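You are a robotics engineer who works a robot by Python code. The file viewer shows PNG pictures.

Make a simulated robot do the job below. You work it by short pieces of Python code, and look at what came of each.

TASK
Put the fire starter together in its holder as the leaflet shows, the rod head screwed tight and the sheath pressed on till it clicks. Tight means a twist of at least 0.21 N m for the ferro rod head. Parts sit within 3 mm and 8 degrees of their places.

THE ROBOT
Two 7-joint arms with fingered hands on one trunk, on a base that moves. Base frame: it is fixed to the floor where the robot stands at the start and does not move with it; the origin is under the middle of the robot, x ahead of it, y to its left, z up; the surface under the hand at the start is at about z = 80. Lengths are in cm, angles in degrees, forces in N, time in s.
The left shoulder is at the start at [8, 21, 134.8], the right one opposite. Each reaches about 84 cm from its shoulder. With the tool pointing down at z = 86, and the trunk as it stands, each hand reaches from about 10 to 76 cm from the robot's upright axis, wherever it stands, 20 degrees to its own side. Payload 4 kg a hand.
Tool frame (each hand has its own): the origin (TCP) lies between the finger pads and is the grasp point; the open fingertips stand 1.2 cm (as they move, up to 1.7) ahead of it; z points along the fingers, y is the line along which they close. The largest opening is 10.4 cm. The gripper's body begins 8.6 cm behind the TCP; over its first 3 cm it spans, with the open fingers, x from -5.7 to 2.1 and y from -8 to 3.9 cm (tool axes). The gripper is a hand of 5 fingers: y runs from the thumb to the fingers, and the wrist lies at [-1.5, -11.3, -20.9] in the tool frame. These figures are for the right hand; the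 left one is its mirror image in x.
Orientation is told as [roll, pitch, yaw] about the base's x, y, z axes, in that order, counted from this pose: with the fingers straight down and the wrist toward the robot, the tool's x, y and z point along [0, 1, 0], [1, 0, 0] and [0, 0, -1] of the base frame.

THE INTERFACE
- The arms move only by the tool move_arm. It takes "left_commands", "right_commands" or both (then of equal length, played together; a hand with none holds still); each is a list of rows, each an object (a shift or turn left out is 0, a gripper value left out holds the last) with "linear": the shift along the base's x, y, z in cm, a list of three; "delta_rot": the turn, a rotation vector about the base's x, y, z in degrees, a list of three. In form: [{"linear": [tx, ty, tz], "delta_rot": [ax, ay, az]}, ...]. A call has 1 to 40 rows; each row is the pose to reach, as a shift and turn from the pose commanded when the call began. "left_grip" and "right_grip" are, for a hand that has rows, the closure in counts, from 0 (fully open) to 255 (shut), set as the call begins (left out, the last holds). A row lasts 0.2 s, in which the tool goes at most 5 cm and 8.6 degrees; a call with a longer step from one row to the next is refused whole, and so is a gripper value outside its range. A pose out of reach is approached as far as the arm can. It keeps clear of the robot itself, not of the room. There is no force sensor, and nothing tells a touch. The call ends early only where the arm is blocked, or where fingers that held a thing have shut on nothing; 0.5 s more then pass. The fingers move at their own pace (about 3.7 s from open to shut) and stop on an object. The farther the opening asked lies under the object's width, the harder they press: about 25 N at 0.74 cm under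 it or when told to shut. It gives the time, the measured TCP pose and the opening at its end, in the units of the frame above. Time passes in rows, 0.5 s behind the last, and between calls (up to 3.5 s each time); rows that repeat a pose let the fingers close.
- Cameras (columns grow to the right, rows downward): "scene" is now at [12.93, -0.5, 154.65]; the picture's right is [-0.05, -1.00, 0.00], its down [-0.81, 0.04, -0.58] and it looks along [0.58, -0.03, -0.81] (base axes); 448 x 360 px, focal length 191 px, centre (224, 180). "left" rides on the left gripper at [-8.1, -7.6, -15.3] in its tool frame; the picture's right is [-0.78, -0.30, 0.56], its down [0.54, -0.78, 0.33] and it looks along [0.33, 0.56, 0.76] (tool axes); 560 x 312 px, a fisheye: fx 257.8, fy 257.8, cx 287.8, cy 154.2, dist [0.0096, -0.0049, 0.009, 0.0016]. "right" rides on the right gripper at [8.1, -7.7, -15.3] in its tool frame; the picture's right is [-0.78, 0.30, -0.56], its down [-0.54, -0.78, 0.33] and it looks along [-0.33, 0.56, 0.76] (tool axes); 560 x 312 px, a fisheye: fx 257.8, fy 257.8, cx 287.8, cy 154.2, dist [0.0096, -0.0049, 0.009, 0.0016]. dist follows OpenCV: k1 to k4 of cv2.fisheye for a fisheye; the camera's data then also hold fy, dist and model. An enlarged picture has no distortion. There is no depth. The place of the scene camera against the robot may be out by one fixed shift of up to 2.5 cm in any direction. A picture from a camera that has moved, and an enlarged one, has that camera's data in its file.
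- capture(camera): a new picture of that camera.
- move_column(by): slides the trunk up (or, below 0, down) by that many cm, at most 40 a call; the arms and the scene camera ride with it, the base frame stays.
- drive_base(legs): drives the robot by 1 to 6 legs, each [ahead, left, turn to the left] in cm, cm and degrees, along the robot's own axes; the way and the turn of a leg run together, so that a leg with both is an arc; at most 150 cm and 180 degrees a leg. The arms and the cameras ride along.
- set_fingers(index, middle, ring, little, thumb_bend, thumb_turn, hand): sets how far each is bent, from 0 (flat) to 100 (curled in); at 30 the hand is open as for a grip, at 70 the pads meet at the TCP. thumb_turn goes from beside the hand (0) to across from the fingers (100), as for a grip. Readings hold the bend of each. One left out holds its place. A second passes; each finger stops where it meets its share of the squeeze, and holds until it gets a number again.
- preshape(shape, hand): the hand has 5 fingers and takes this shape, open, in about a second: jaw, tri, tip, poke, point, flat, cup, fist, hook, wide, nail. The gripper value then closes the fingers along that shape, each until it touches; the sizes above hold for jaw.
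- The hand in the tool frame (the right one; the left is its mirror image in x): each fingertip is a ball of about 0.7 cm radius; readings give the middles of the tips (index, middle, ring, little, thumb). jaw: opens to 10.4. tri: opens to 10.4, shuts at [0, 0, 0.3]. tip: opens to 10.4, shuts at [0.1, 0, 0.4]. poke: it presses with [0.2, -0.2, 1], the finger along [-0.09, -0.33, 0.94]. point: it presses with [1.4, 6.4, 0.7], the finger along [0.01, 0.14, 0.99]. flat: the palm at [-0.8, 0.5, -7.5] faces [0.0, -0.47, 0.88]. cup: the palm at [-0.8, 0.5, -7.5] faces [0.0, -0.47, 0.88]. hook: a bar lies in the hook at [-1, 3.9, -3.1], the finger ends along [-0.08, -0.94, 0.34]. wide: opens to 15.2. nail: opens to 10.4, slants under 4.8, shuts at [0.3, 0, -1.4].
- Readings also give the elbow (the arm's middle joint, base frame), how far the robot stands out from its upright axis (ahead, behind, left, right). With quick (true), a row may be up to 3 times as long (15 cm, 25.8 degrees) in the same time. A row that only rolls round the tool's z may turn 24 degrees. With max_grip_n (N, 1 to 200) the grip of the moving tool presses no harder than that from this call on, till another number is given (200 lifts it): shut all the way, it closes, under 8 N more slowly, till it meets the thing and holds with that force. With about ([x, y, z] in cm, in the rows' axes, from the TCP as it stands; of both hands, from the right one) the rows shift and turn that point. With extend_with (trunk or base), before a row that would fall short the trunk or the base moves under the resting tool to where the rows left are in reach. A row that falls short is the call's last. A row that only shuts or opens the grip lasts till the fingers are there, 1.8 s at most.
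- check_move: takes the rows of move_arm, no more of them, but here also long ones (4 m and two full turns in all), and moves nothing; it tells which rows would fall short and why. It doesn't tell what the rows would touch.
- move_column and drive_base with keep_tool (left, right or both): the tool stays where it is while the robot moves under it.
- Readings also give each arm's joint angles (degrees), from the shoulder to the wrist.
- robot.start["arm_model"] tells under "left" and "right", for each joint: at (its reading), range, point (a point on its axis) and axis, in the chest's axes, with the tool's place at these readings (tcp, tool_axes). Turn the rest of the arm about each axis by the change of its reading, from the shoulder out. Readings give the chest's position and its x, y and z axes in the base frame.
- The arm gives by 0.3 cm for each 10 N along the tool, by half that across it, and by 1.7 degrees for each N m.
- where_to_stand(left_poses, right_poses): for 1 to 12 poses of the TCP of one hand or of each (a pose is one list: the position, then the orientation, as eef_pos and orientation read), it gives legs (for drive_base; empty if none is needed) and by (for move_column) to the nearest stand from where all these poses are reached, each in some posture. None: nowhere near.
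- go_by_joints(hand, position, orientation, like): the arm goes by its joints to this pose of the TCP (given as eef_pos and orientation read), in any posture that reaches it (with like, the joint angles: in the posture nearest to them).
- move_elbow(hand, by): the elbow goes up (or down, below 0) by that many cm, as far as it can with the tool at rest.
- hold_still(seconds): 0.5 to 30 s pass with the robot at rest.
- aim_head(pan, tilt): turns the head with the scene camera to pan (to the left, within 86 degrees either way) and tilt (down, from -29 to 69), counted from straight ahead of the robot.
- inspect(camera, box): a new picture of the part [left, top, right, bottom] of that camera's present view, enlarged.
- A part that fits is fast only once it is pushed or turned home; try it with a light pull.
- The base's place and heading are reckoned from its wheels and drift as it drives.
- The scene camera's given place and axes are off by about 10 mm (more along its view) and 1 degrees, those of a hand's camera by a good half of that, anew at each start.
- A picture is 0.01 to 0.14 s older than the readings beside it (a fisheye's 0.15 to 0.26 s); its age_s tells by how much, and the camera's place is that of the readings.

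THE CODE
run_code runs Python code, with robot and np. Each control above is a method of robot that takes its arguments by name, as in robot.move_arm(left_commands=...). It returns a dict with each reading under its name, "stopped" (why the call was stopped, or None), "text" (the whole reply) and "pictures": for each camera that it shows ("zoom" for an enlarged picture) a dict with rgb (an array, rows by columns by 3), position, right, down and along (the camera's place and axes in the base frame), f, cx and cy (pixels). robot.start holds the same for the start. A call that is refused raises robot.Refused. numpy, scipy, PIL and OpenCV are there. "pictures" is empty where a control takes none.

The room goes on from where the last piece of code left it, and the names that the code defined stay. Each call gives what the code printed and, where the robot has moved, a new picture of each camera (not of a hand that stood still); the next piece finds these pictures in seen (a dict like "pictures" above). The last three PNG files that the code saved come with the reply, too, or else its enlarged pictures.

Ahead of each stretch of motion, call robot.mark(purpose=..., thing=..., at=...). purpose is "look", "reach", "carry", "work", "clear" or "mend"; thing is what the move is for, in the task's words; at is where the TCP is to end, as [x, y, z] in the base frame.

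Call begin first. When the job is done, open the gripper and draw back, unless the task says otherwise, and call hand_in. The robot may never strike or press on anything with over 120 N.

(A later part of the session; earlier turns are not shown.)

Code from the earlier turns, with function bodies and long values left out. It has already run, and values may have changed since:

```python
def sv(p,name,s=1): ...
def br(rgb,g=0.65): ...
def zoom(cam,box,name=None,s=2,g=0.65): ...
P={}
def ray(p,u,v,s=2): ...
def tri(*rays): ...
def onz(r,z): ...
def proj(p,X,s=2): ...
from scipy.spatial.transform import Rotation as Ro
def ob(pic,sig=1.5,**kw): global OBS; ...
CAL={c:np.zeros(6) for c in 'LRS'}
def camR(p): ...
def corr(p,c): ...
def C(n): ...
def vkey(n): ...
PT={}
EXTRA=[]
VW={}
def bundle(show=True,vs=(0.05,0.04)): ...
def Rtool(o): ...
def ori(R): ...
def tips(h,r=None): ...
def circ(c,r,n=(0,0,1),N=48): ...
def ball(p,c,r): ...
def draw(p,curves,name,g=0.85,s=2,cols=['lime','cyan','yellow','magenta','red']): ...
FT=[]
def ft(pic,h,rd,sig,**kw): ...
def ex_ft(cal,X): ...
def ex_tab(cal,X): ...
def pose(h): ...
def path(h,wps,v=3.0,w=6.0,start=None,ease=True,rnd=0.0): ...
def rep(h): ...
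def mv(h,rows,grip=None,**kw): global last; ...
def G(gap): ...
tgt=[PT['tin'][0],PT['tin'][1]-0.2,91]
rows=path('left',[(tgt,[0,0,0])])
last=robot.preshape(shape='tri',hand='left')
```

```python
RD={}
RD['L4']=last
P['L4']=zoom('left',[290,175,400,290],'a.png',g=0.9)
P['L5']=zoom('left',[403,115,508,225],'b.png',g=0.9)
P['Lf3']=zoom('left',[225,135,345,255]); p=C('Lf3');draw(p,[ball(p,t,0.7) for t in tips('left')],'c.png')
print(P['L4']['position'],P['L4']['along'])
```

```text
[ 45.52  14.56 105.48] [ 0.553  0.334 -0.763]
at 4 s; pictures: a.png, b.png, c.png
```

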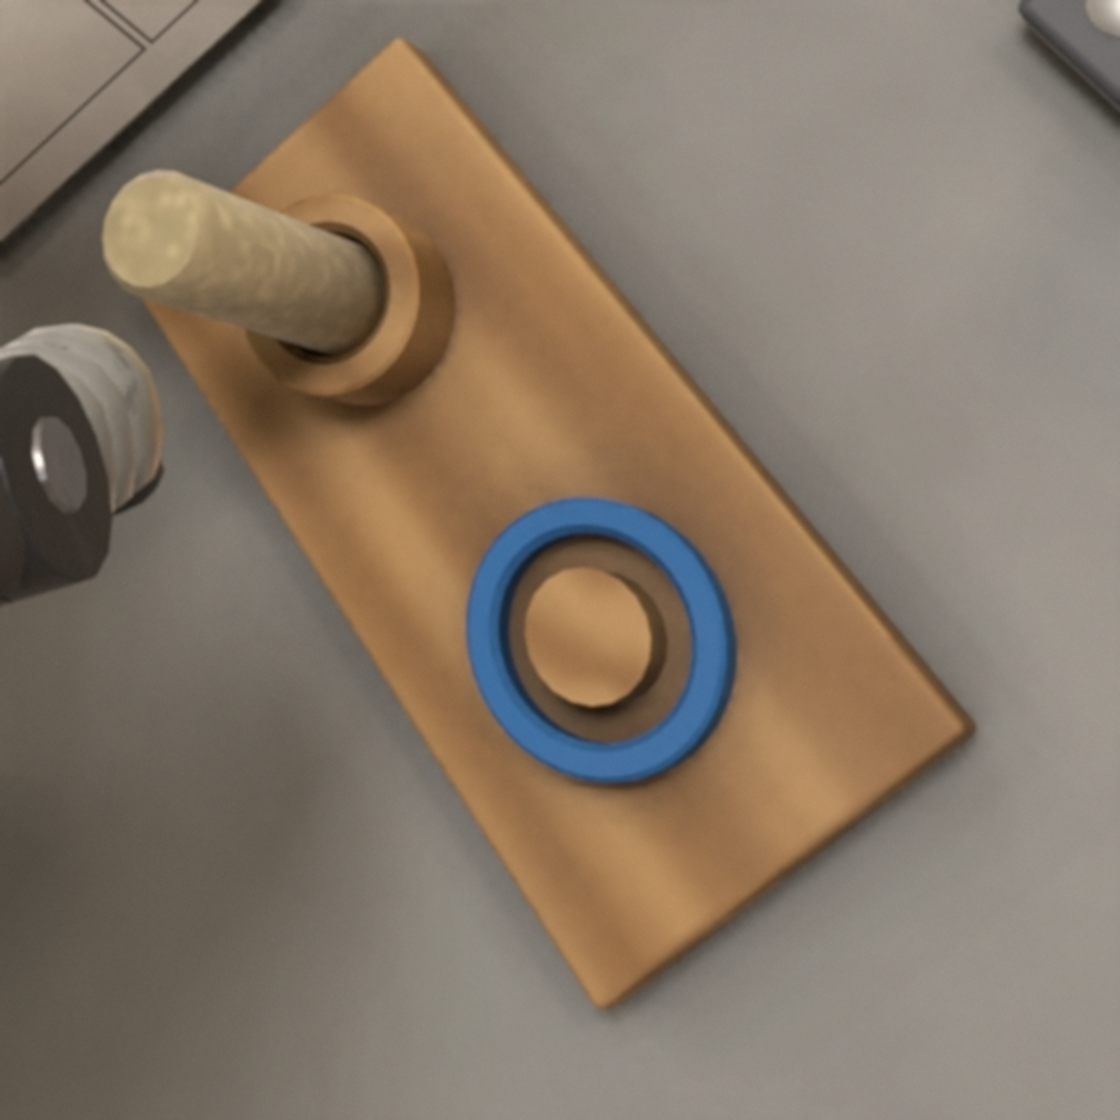

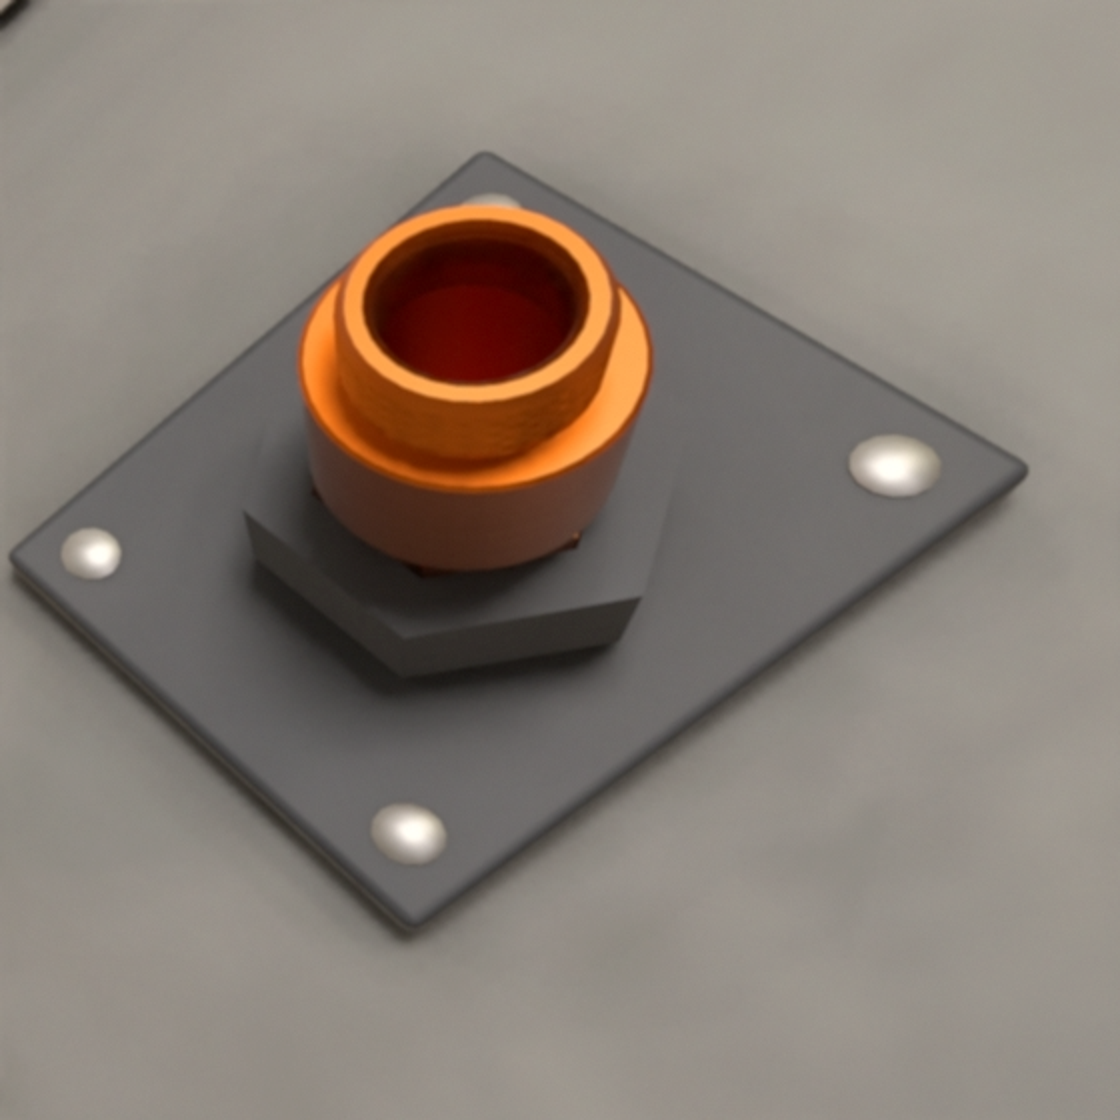

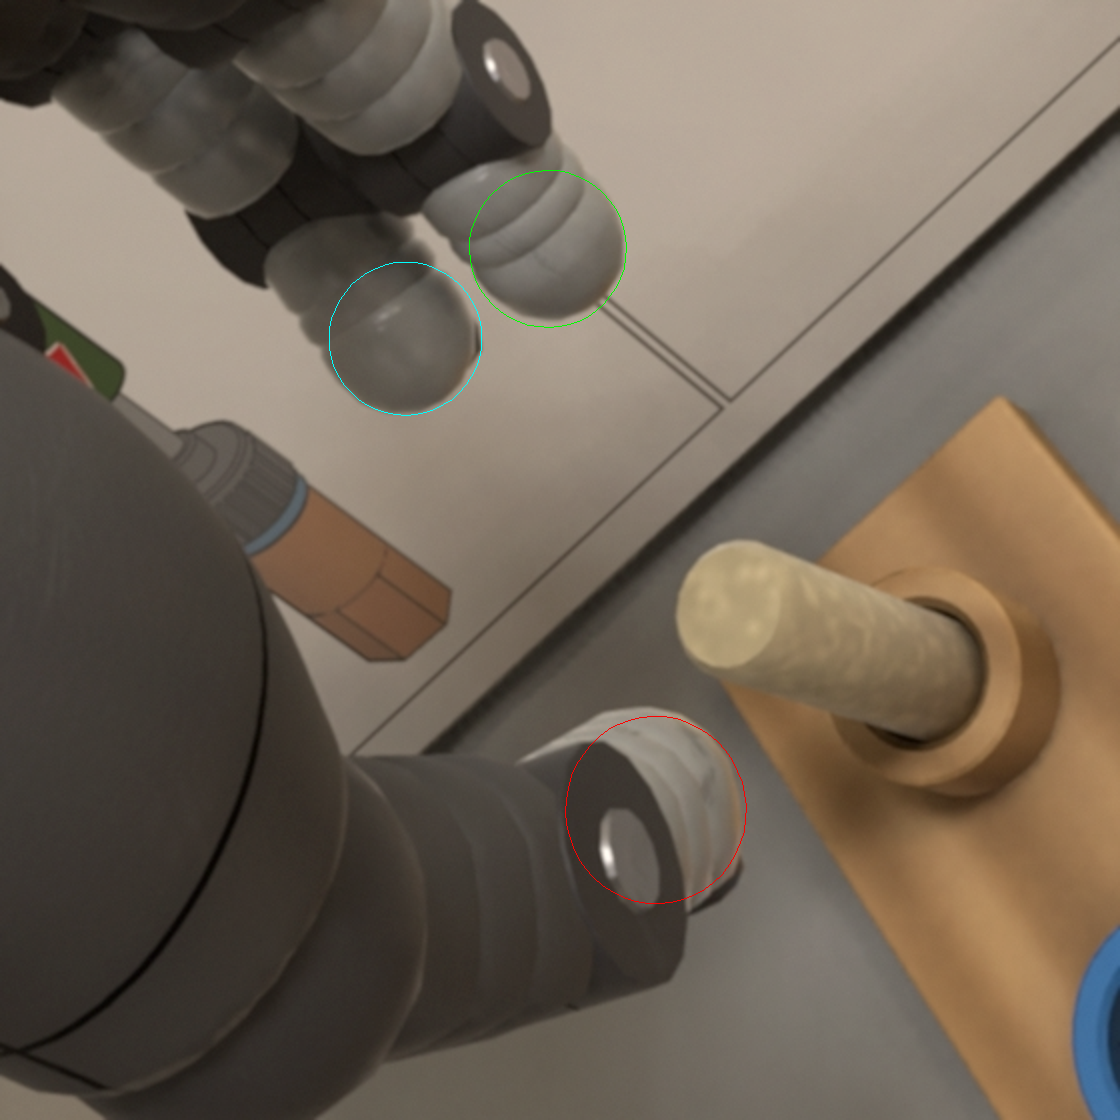

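```python
ob('L4',2,wFR=(400,37),wNL=(602,1009),wNR=(970,724),peg=(588,636),tin=(153,229),jl=(145,49))
ob('L1',2,jl=(134,128));ob('R5',2,jl=(871,399))
ob('L5',2,sFL=(91,552),sNR=(895,465),sNL=(409,833),top=(477,302),hB=(640,597),hC=(406,636))
ft('Lf3','left',last,10,i=(547,242),m=(404,338),t=(652,803))
bundle()
def fitc(pic,uvs,z):
    X=np.array([onz(ray(C(pic),*uv),z)[:2] for uv in uvs]);A=np.c_[2*X,np.ones(len(X))];s=np.linalg.lstsq(A,(X**2).sum(1),rcond=None)[0]
    return s[:2].round(2),round(2*np.sqrt(s[2]+s[:2]@s[:2]),2)
zt=PT['top'][2]
print('bore',fitc('L5',[(364,302),(477,220),(590,302),(477,384)],zt))
print('neck',fitc('L5',[(335,310),(619,310),(477,410)],zt-0.1))
for dz in(1.2,1.4,1.6,1.8): print('shoulder',dz,fitc('L5',[(299,360),(654,360),(477,490),(345,450),(610,446)],zt-dz))
print('tinder',fitc('L4',[(104,235),(162,171),(200,222),(148,287)],PT['tin'][2]))
print('ring out',fitc('L4',[(467,628),(588,497),(733,650),(612,782)],PT['peg'][2]-0.2))
print('ring in',fitc('L4',[(500,632),(592,533),(692,648),(607,744)],PT['peg'][2]-0.2))
for z in (81.3,81.6,81.9): print('socket',z,fitc('L4',[(335,194),(419,285),(325,398),(247,335)],z))
```

```text
L [-0.55  0.64  0.14  0.15  0.53  0.12] +- [0.14 0.14 0.15 0.06 0.07 0.13]
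R [ 0.02 -0.68 -0.36 -0.35  0.09  0.43] +- [0.18 0.17 0.13 0.1  0.1  0.14]
S [ 0.47  0.07  0.19 -0.81 -0.97  2.8 ] +- [0.2  0.2  0.15 0.27 0.26 0.14]
b1BR [63.94 -5.97 80.5 ] [0.16 0.08 0.21]
b1TR [ 79.07  -2.84 106.3 ] [0.39 0.12 0.26]
b1i [64.08 -5.12 81.16] [0.16 0.08 0.21]
b2BL [ 73.66 -14.29  80.51] [0.21 0.11 0.21]
b2TL [ 88.33 -11.03 106.47] [0.57 0.13 0.32]
b2TR [ 97.2  -51.73 106.61] [0.85 0.59 0.46]
b2back [ 92.78 -10.14  79.81] [0.97 0.14 0.88]
b2i [ 74.16 -15.12  81.17] [0.21 0.12 0.22]
hA [49.84  8.18 82.98] [0.1  0.07 0.17]
hB [48.38  9.76 83.12] [0.1  0.07 0.17]
hC [48.99 11.79 83.29] [0.1  0.07 0.2 ]
hdtop [ 72.83 -30.19  81.87] [0.27 0.2  0.29]
jl [57.77 24.44 81.21] [0.12 0.09 0.18]
pFL [ 63.16 -30.06  80.98] [0.19 0.14 0.17]
pNL [ 55.94 -31.7   80.99] [0.17 0.14 0.17]
peg [48.61 22.06 81.57] [0.1  0.09 0.17]
sFL [52.11 13.84 80.98] [0.11 0.07 0.17]
sFR [53.49  7.61 80.99] [0.11 0.07 0.17]
sNL [47.43 12.8  81.  ] [0.1  0.07 0.17]
sNR [48.82  6.56 80.99] [0.1  0.07 0.17]
shtop [85.82 -6.53 86.26] [0.84 0.14 0.75]
tin [53.17 23.02 86.42] [0.1  0.08 0.16]
top [50.46 10.22 87.95] [0.09 0.07 0.16]
wFL [55.01 25.96 80.94] [0.12 0.09 0.17]
wFR [56.09 21.18 80.94] [0.11 0.08 0.17]
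wNL [45.39 23.81 80.94] [0.1  0.09 0.17]
wNR [46.47 18.99 80.94] [0.1  0.08 0.17]
wheel [49.62 -8.34 81.33] [0.12 0.08 0.21]
cost 23.161837160969164 123
bore (array([50.46, 10.24]), np.float64(1.62))
neck (array([50.47, 10.24]), np.float64(2.05))
shoulder 1.2 (array([50.39, 10.3 ]), np.float64(2.71))
shoulder 1.4 (array([50.44, 10.25]), np.float64(2.74))
shoulder 1.6 (array([50.49, 10.2 ]), np.float64(2.76))
shoulder 1.8 (array([50.56, 10.15]), np.float64(2.8))
tinder (array([53.17, 23.03]), np.float64(1.18))
ring out (array([48.58, 22.05]), np.float64(2.94))
ring in (array([48.59, 22.08]), np.float64(2.15))
socket 81.3 (array([53.42, 23.37]), np.float64(2.47))
socket 81.6 (array([53.32, 23.27]), np.float64(2.44))
socket 81.9 (array([53.22, 23.15]), np.float64(2.42))
at 4 s; pictures: none, as the robot has not moved
```

```python
robot.mark(purpose='reach',thing='tinder stick',at=[53.2,23.0,85.95])
mv('left',path('left',[([53.15,23.0,85.95],[0,0,0])],v=1.5))
Z=[{'linear':[0,0,0]}]
mv('left',Z*2,grip=255,max_grip_n=8)
P['L6']=zoom('left',[245,150,365,270],'a.png',g=0.9); RD['L6']=last
p=C('L6'); t=PT['tin']; draw(p,[circ(t,0.6),circ([t[0],t[1],82.1],0.6)],'a.png')
```

```text
t 5.8 stop None left [53.19, 23.0, 86.06] [-0.1, 0.1, 0.0] gap 3.48
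  tips [[-0.77, 2.47, 0.37], [0.91, 2.55, 0.39], [2.55, -0.7, -5.51], [3.7, -0.73, -6.28], [-0.03, -2.54, 0.25]] bend [56.0, 56.0, 95.0, 96.0, 57.0, 100.0]
  joints [8.4, 11.2, -3.0, 79.0, 4.7, -53.4, -6.9] elbow [11.9, 21.62, 104.98] chest [0.39, -0.06, 134.75]
t 7.9 stop None left [53.18, 23.0, 86.06] [-0.1, 0.1, 0.0] gap 0.38
  tips [[-0.91, 0.55, 0.46], [0.76, 0.85, 0.35], [2.51, -0.84, -6.11], [3.63, -0.8, -6.7], [0.0, -1.29, 0.27]] bend [70.0, 68.0, 99.0, 100.0, 67.0, 100.0]
  joints [8.4, 11.2, -3.0, 79.1, 4.7, -53.4, -6.9] elbow [11.9, 21.62, 104.98] chest [0.39, -0.06, 134.75]
at 8 s; pictures: scene, left, a.png
```

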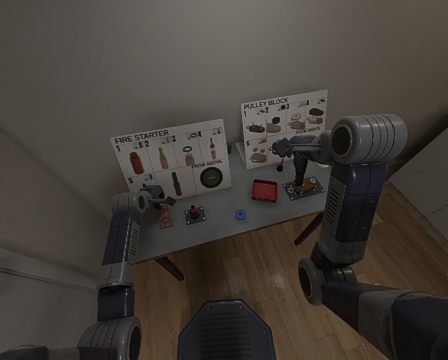

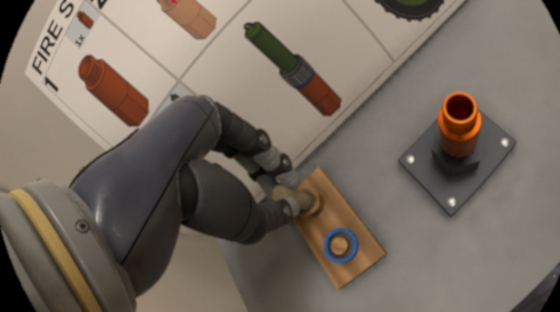

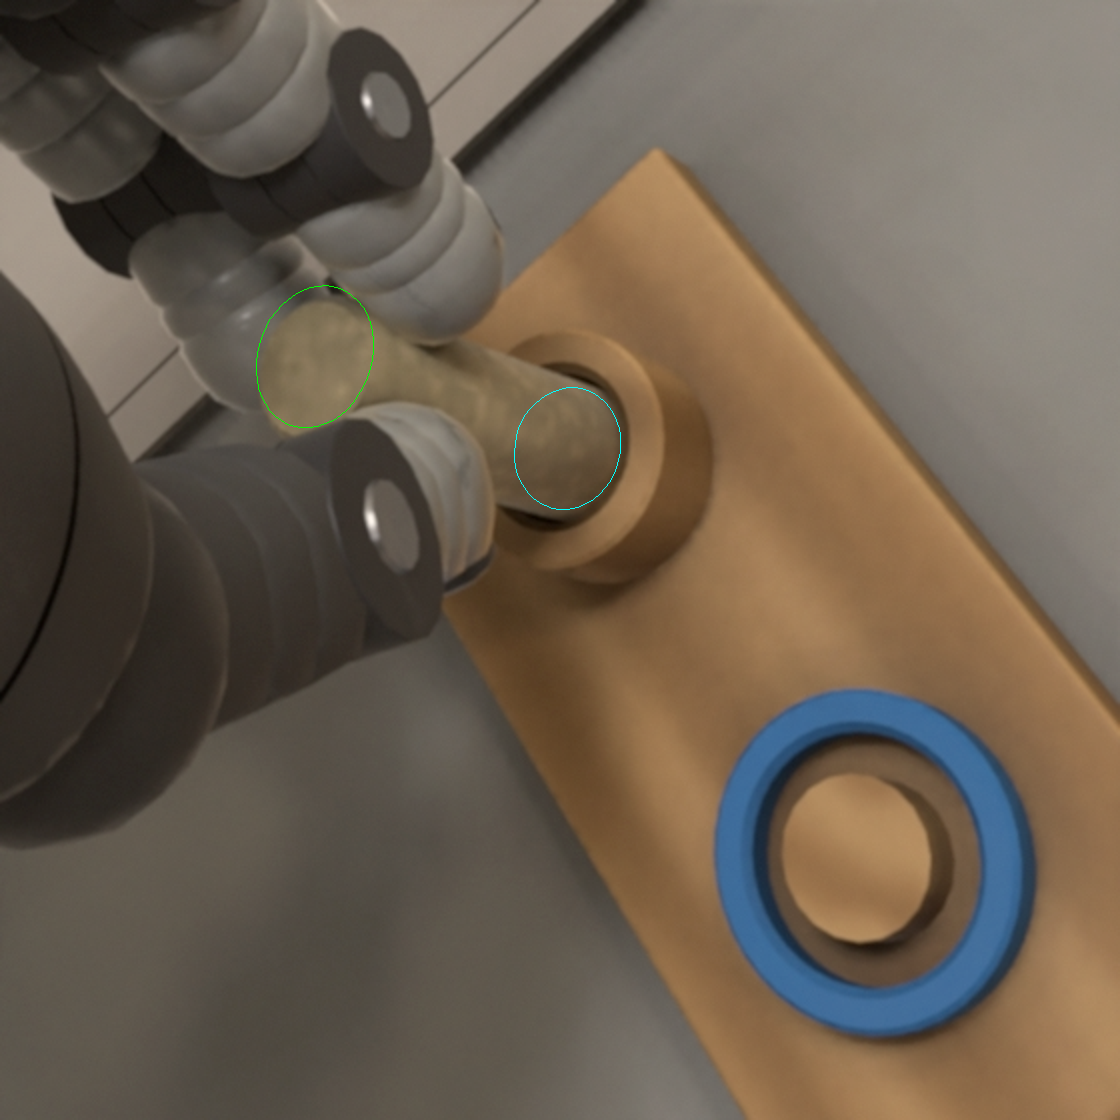

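```python
P['L7']=zoom('left',[395,88,520,218],'b.png',g=0.9)
robot.mark(purpose='carry',thing='tinder stick',at=[50.55,10.2,89.2])
mv('left',path('left',[([53.18,23.0,91.5],None),([52.3,19,94.8],None),([50.55,10.2,94.8],None)],v=2.5,rnd=0.8))
P['L8']=zoom('left',[262,165,382,285],'a.png',g=0.9); RD['L8']=last
```

```text
t 10.3 stop None left [50.57, 10.17, 94.79] [0.0, 0.1, 0.0] gap 0.43
  tips [[-0.89, 0.68, 0.45], [0.8, 0.96, 0.43], [2.45, -0.5, -6.47], [3.69, -0.52, -7.15], [0.0, -1.29, 0.27]] bend [69.0, 68.0, 100.0, 100.0, 67.0, 100.0]
  joints [-6.7, 12.3, -11.8, 95.1, -9.3, -72.0, 19.0] elbow [12.54, 21.0, 105.02] chest [0.39, -0.11, 134.75]
at 10 s; pictures: scene, left, b.png, a.png
```

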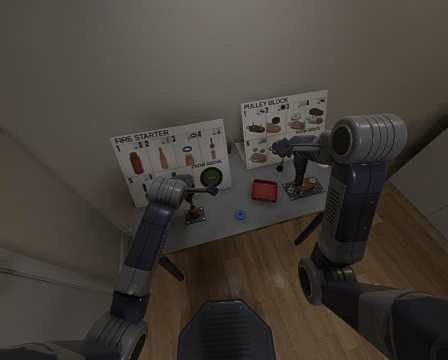

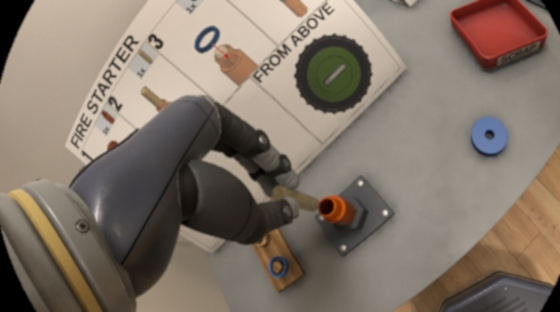

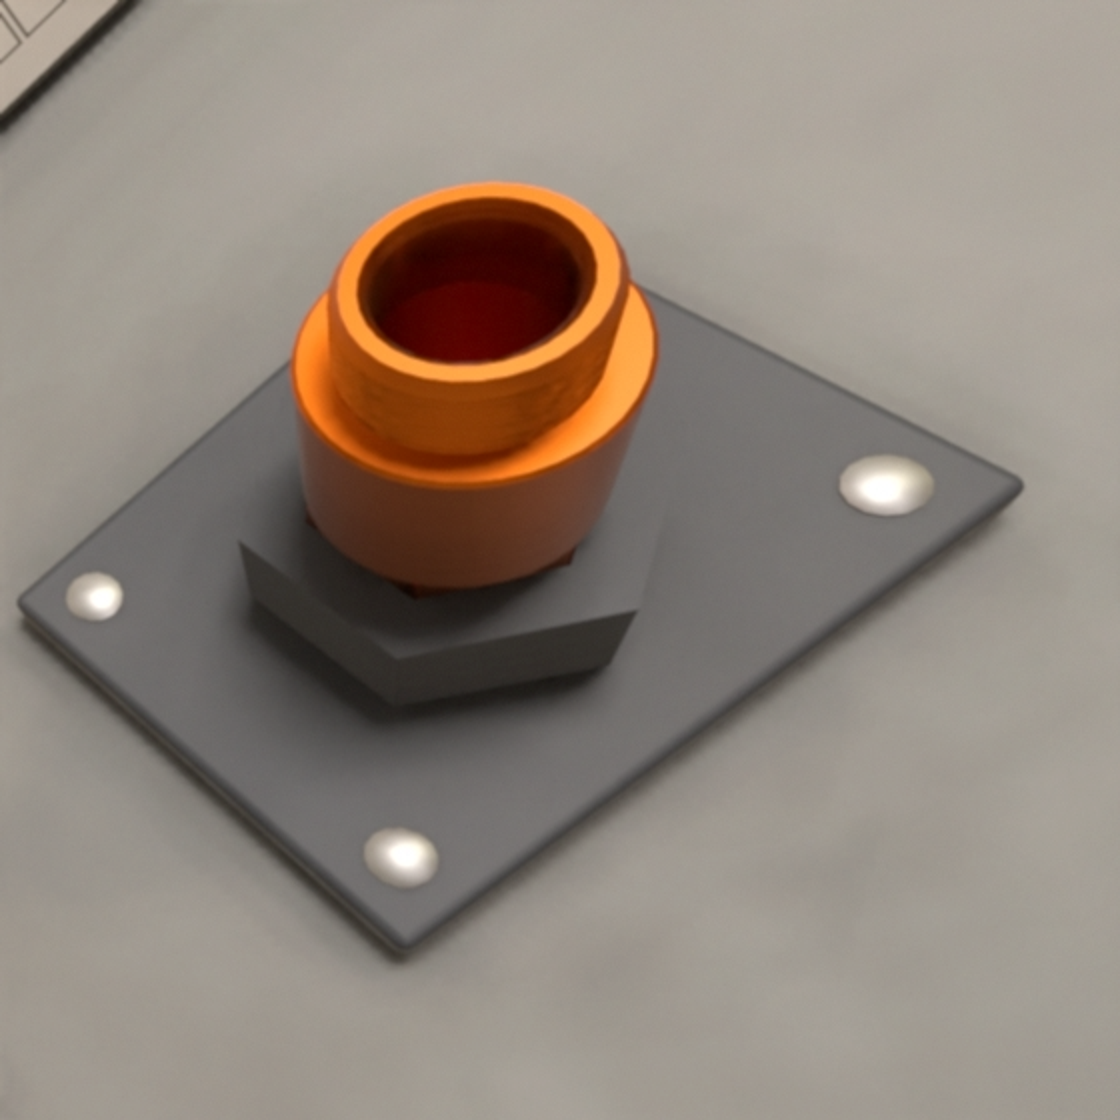

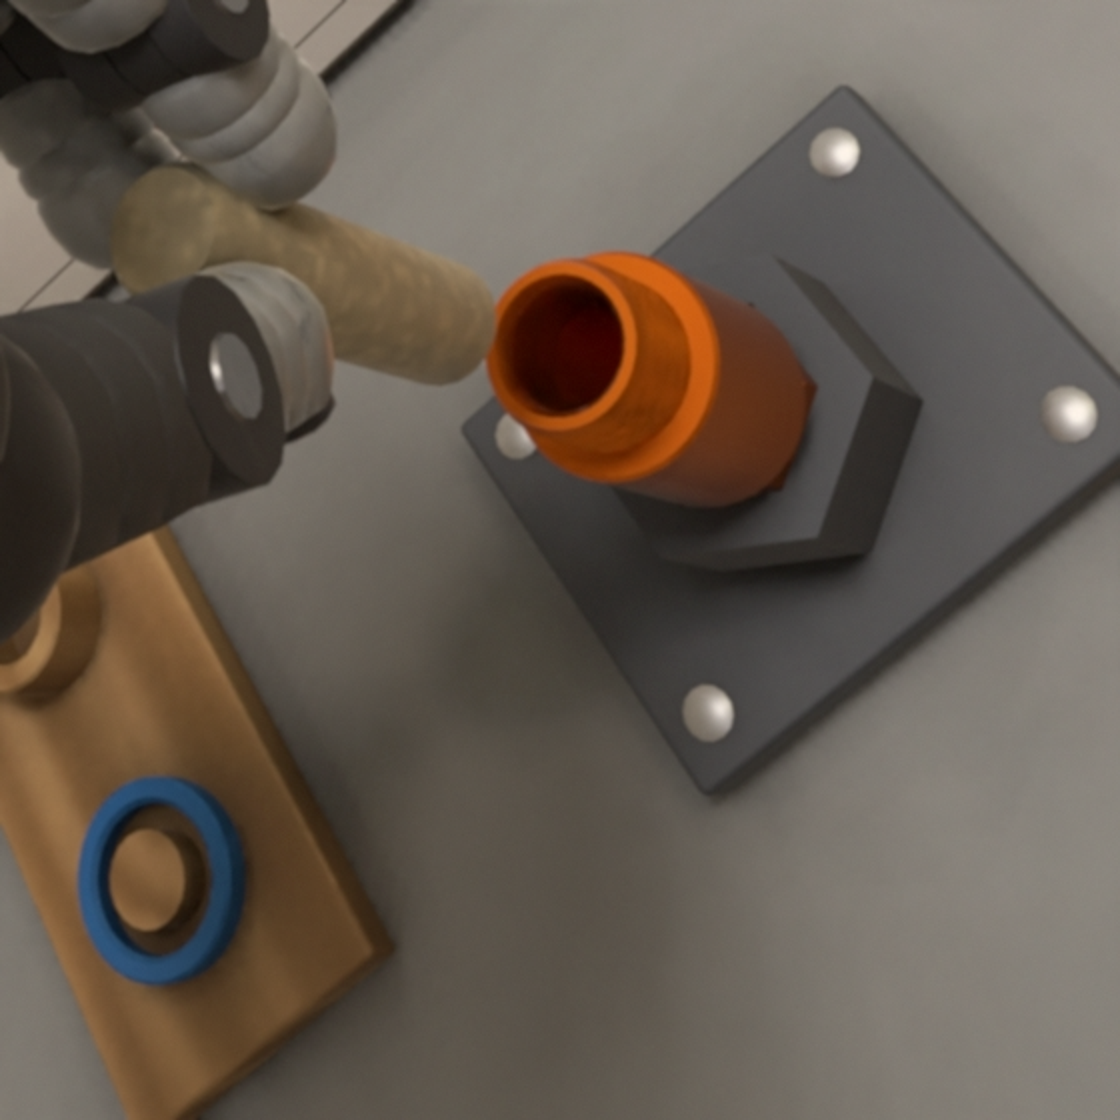

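```python
ob('L7',2,sFL=(95,596),sNR=(886,485),sNL=(402,857),top=(477,280),hB=(636,611),hC=(399,657))
ob('L6',2,wFR=(656,147),peg=(857,858))
ob('L8',2,sFR=(835,152),sNR=(1069,414),sNL=(708,713),top=(563,346),hA=(875,375),hB=(818,540),peg=(148,879),wNR=(377,950))
bundle(show=['top','peg','tin','sNL'])
def boxat(cam,X,half):
    p=robot.capture(camera=cam)['pictures'][cam]; p=corr(p,CAL[cam[0].upper()])
    u,v=proj(p,X,1); H,W=p['rgb'].shape[:2]
    return [max(0,u-half),max(0,v-half),min(W,u+half),min(H,v+half)]
def look(name,X,half,file=None,g=None):
    cam={'L':'left','R':'right','S':'scene'}[name[0]]
    P[name]=zoom(cam,boxat(cam,X,half),file,g=g or (0.65 if cam=='scene' else 0.85)); RD[name]=last; return C(name)
t=PT['top']
p=look('R7',t+[0,0,2.5],28); draw(p,[circ(t,0.81),[t,t+[0,0,7]]],'a.png')
p=C('L8'); draw(p,[circ(t,0.81),[t,t+[0,0,7]]]+[circ(t+[0,0,d],0.6) for d in(2,7.2)],'b.png')
P['L9']=zoom('left',[385,40,525,170],'c.png',g=0.9)
```

```text
L [-0.53  0.5   0.19  0.18  0.57  0.23] +- [0.11 0.12 0.14 0.06 0.06 0.13]
R [ 0.09 -0.72 -0.28 -0.3   0.17  0.63] +- [0.17 0.15 0.12 0.09 0.1  0.14]
S [ 0.52 -0.03  0.25 -0.65 -0.89  2.67] +- [0.19 0.19 0.14 0.26 0.26 0.14]
peg [48.81 22.24 81.1 ] [0.09 0.08 0.16]
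sNL [47.61 12.91 80.52] [0.09 0.07 0.16]
tin [53.4  23.21 86.01] [0.09 0.08 0.16]
top [50.66 10.28 87.53] [0.08 0.06 0.15]
cost 44.49803082693871 155
at 10 s; pictures: a.png, b.png, c.png
```

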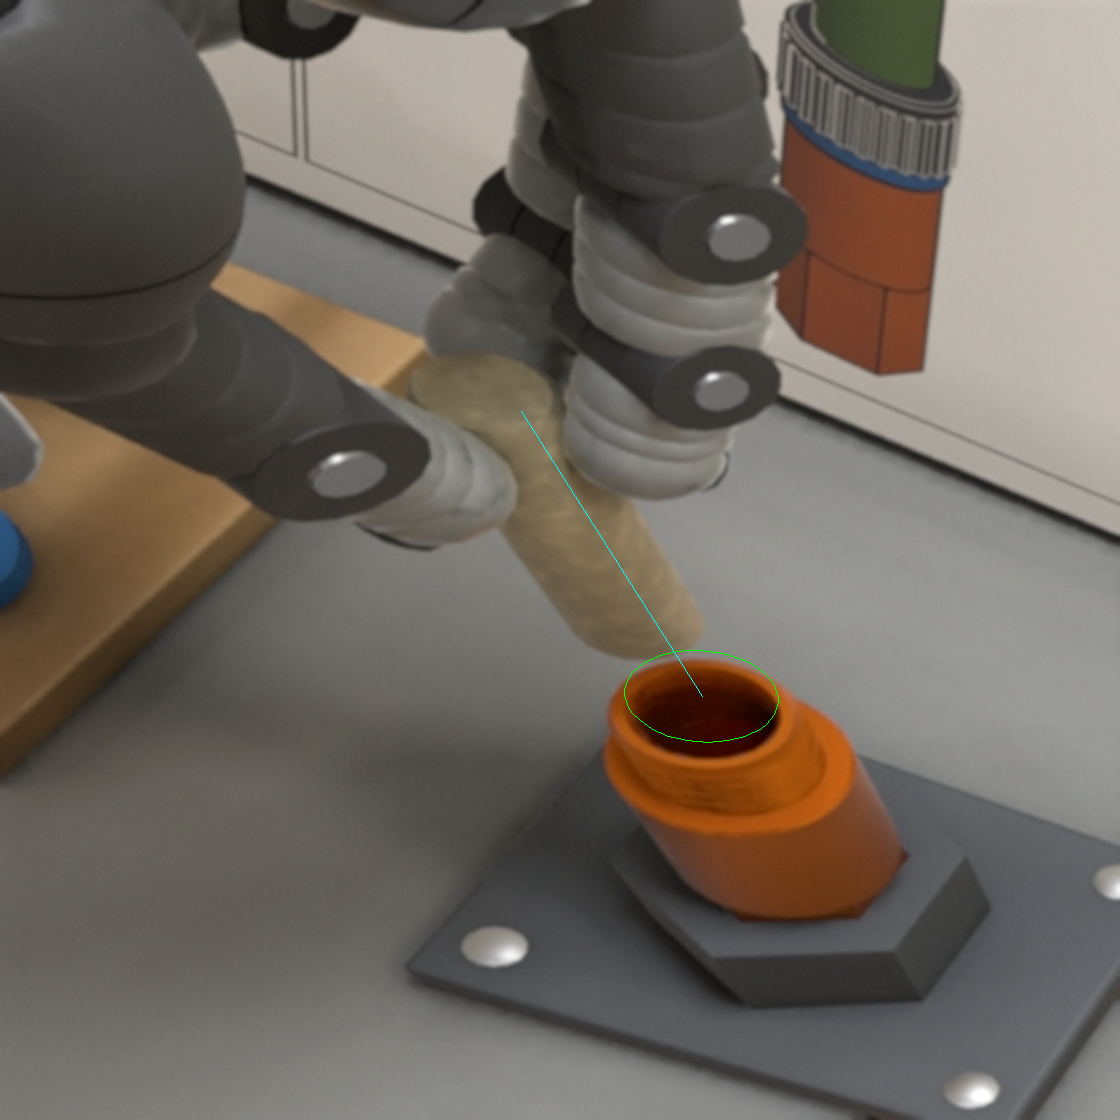

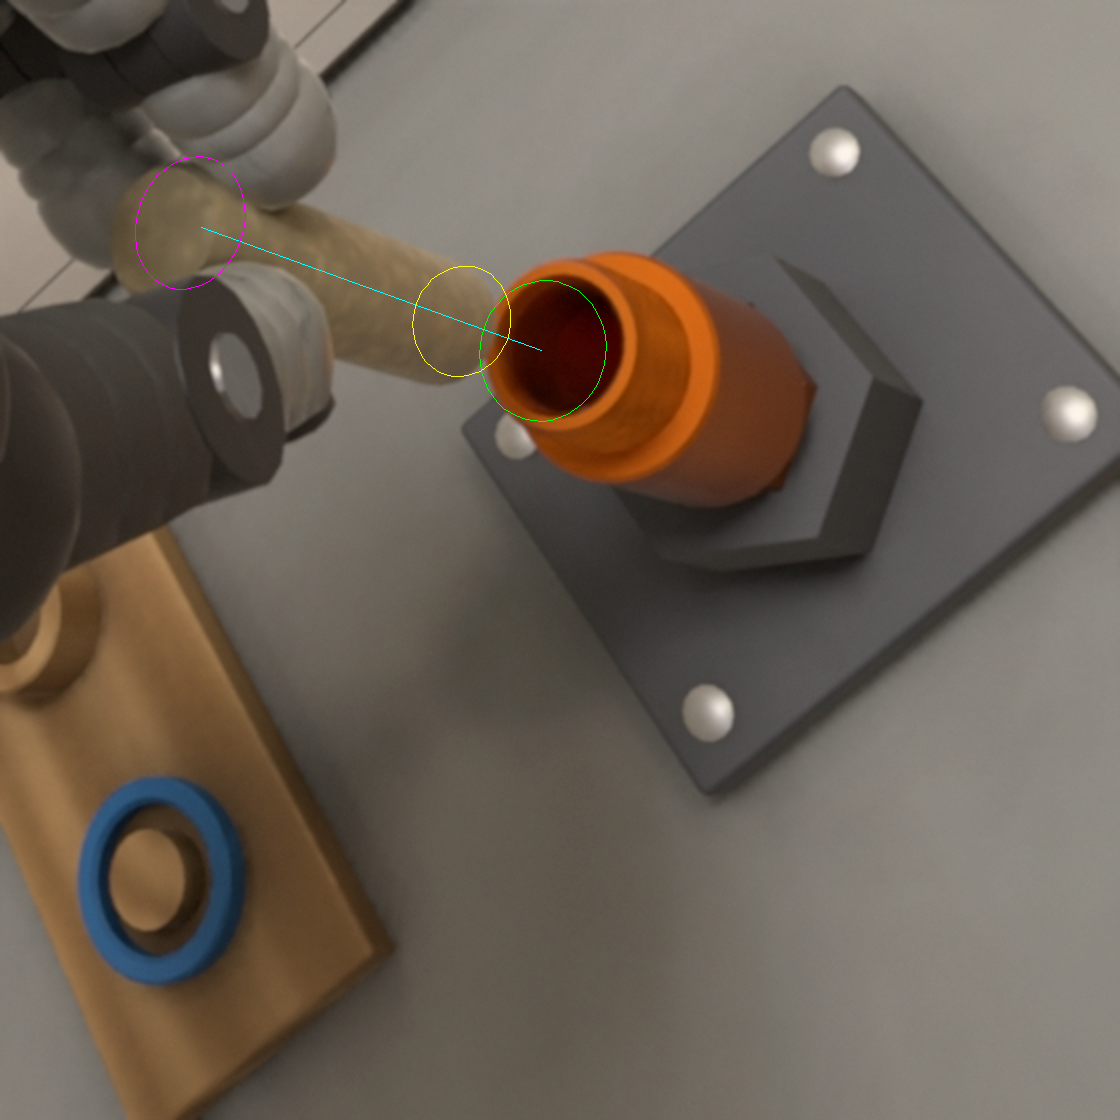

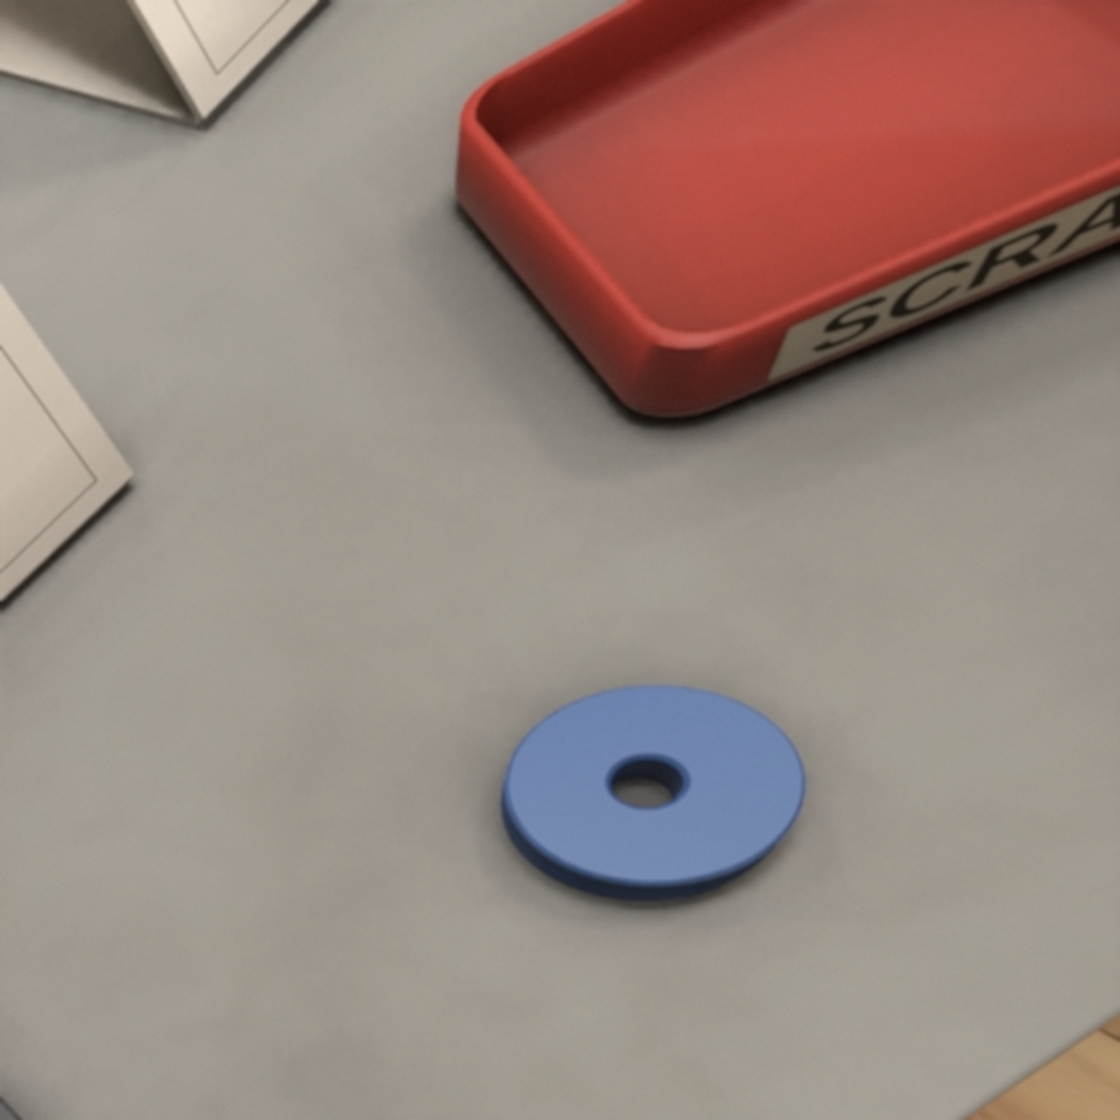

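```python
print(P['R1']['position'],P['R7']['position'],P['R1']['along'],P['R7']['along'],last['right_eef_pos'],last['right_orientation'],last['robot x, y, heading'])
ob('L9',2,wheel=(648,781),b1i=(97,481),b2i=(217,72),b2BL=(202,121),b1BR=(134,478))
ob('R7',2,sNL=(495,946),sNR=(971,1090),top=(702,713),hB=(712,957),hA=(891,950))
def CV(n): return corr(P[n],CAL[n[0]]+VW.get(vkey(n),0))
VS=(0.1,0.12)
bundle(show=['top','peg','tin','sNL','b1BR','wNR'],vs=VS)
for k,v in VW.items(): print(k,v.round(2))
print('bottom',tri(ray(CV('L8'),446,326),ray(CV('R7'),636,623)),'top',tri(ray(CV('L8'),165,233),ray(CV('R7'),482,393)),'bore',tri(ray(CV('L8'),563,346),ray(CV('R7'),702,713)))
```

```text
[ 38.35 -11.35 128.75] [ 38.32 -11.47 128.73] [ 0.556 -0.333 -0.762] [ 0.553 -0.333 -0.763] [45.97, -19.34, 113.42] [0.1, 0.1, 0.0] [0.06, -0.25, -0.1]
L [-0.39  0.53  0.17  0.18  0.6   0.19] +- [0.18 0.19 0.18 0.07 0.08 0.16]
R [ 0.1  -0.53 -0.19 -0.38  0.13  0.46] +- [0.21 0.19 0.16 0.11 0.11 0.16]
S [ 0.61  0.11  0.28 -0.79 -0.75  2.6 ] +- [0.24 0.24 0.19 0.32 0.32 0.24]
b1BR [64.15 -6.09 80.15] [0.2  0.11 0.26]
peg [48.79 22.17 81.17] [0.13 0.13 0.24]
sNL [47.58 12.85 80.61] [0.12 0.1  0.23]
tin [53.37 23.13 86.07] [0.14 0.13 0.22]
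top [50.61 10.23 87.61] [0.12 0.09 0.21]
wNR [46.63 19.07 80.53] [0.12 0.12 0.24]
cost 33.34092443900629 175
('L', np.float64(34.89), np.float64(11.69), np.float64(128.59)) [-0.01  0.04  0.04  0.01  0.07 -0.03]
('R', np.float64(38.35), np.float64(-11.35), np.float64(128.75)) [-0.04 -0.02 -0.05  0.02  0.1   0.02]
('S', np.float64(12.93), np.float64(-0.5), np.float64(154.65)) [ 0.01  0.    0.01 -0.   -0.    0.01]
('L', np.float64(45.52), np.float64(14.56), np.float64(105.48)) [ 0.04 -0.01 -0.05  0.05 -0.03  0.15]
('L', np.float64(42.93), np.float64(2.04), np.float64(110.13)) [-0.07 -0.08 -0.02 -0.19  0.04  0.01]
('L', np.float64(45.53), np.float64(14.83), np.float64(101.3)) [ 0.02  0.06  0.04  0.06 -0.04 -0.09]
('R', np.float64(38.32), np.float64(-11.47), np.float64(128.73)) [ 0.04  0.01  0.04  0.03 -0.07 -0.01]
bottom (array([50.84, 10.79, 89.27]), [0.01, 0.01]) top (array([50.78, 10.81, 94.66]), [0.02, 0.02]) bore (array([50.6 , 10.21, 87.65]), [0.01, 0.01])
at 10 s; pictures: none, as the robot has not moved
```

```python
MOUNT={}
for c,h in(('L','left'),('R','right')):
    p=robot.start['pictures'][h]; Rt=Rtool(robot.start[h+'_orientation'])
    MOUNT[c]=(Rt.T@(p['position']-np.array(robot.start[h+'_eef_pos'])),Rt.T@camR(p))
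for n in P:
    if n not in RD: RD[n]=robot.start
RD['L5']=RD['Lf3']=RD['L4'];RD['L7']=RD['L6'];RD['L9']=RD['L8']
def fixpose(n):
    if n[0]=='S': return
    h={'L':'left','R':'right'}[n[0]]; r=RD[n]; Rt=Rtool(r[h+'_orientation']); p=dict(P[n]); p.setdefault('raw',(p['position'],camR(p)))
    p['position']=np.array(r[h+'_eef_pos'])+Rt@MOUNT[n[0]][0]; p['right'],p['down'],p['along']=(Rt@MOUNT[n[0]][1]).T; P[n]=p
for n in P: fixpose(n)
def snap(name,box,file=None,g=None):
    cam={'L':'left','R':'right','S':'scene'}[name[0]]
    P[name]=zoom(cam,box,file,g=g or (0.65 if cam=='scene' else 0.85)); RD[name]=last; fixpose(name); return CV(name)
def look(name,X,half,file=None,g=None):
    return snap(name,boxat({'L':'left','R':'right','S':'scene'}[name[0]],X,half),file,g)
VW.clear(); VS=(0.08,0.05)
bundle(show=['top','peg','tin','sNL','b1BR','wNR'],vs=VS)
for k,v in VW.items(): print(k[0],np.array(k[1:]),v.round(2))
print('bottom',tri(ray(CV('L8'),446,326),ray(CV('R7'),636,623)),'top',tri(ray(CV('L8'),165,233),ray(CV('R7'),482,393)),'bore',tri(ray(CV('L8'),563,346),ray(CV('R7'),702,713)))
zt=PT['tin'][2]+94.79-86.06; zb=PT['wNR'][2]+94.79-86.06
print(onz(ray(CV('L8'),165,233),zt),onz(ray(CV('L8'),446,326),zb),onz(ray(CV('R7'),482,393),zt),onz(ray(CV('R7'),636,623),zb))
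```

```text
L [-0.48  0.59  0.18  0.12  0.56  0.25] +- [0.13 0.15 0.15 0.06 0.06 0.13]
R [ 0.04 -0.63 -0.27 -0.33  0.14  0.54] +- [0.18 0.16 0.13 0.1  0.1  0.14]
S [ 0.53  0.08  0.25 -0.78 -0.9   2.72] +- [0.21 0.2  0.16 0.27 0.27 0.15]
b1BR [64.15 -6.05 80.19] [0.15 0.08 0.2 ]
peg [48.78 22.15 81.27] [0.09 0.09 0.17]
sNL [47.58 12.84 80.69] [0.09 0.07 0.16]
tin [53.36 23.11 86.14] [0.1  0.09 0.16]
top [50.62 10.24 87.67] [0.09 0.07 0.15]
wNR [46.63 19.06 80.63] [0.09 0.08 0.16]
cost 41.82481947386708 175
L [ 34.89  11.69 128.59] [-0.01  0.05  0.03  0.02  0.02 -0.04]
L [ 42.89   1.89 110.18] [-0.06 -0.16  0.04 -0.22  0.06  0.03]
L [ 45.46  14.56 105.38] [ 0.03  0.02 -0.11  0.01 -0.08  0.02]
L [ 45.5   14.75 101.46] [ 0.02  0.05  0.03  0.07  0.01 -0.01]
R [ 38.35 -11.35 128.75] [-0.01 -0.01 -0.01  0.01  0.01  0.  ]
R [ 38.4  -11.37 128.8 ] [ 0.    0.01 -0.    0.01  0.   -0.  ]
S [ 12.93  -0.5  154.65] [ 0.01  0.    0.   -0.   -0.    0.  ]
bottom (array([50.84, 10.76, 89.39]), [0.01, 0.01]) top (array([50.78, 10.76, 94.78]), [0.02, 0.02]) bore (array([50.59, 10.18, 87.76]), [0.01, 0.01])
[50.74 10.72 94.87] [50.86 10.78 89.36] [50.73 10.67 94.87] [50.84 10.77 89.36]
at 10 s; pictures: none, as the robot has not moved
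```

```python
def rel(h,d,rot=(0,0,0),n=2,**kw):
    return mv(h,[{'linear':(np.array(d)*(i+1)/n).tolist(),'delta_rot':(np.array(rot)*(i+1)/n).tolist()} for i in range(n)],**kw)
rel('left',[-0.17,-0.47,-1.2])
t=PT['top']
p=look('R8',t+[0,0,1.5],28,'a.png'); p=snap('L10',[262,160,392,290],'b.png')
```

```text
t 11.2 stop None left [50.45, 9.67, 93.68] [0.0, -0.3, 0.1] gap 0.43
  tips [[-0.89, 0.68, 0.45], [0.8, 0.96, 0.43], [2.45, -0.5, -6.47], [3.69, -0.52, -7.15], [0.0, -1.29, 0.27]] bend [69.0, 68.0, 100.0, 100.0, 67.0, 100.0]
  joints [-7.3, 11.3, -12.1, 93.8, -10.2, -69.6, 20.4] elbow [11.91, 21.01, 105.19] chest [0.39, -0.1, 134.75]
at 11 s; pictures: scene, left, a.png, b.png
```

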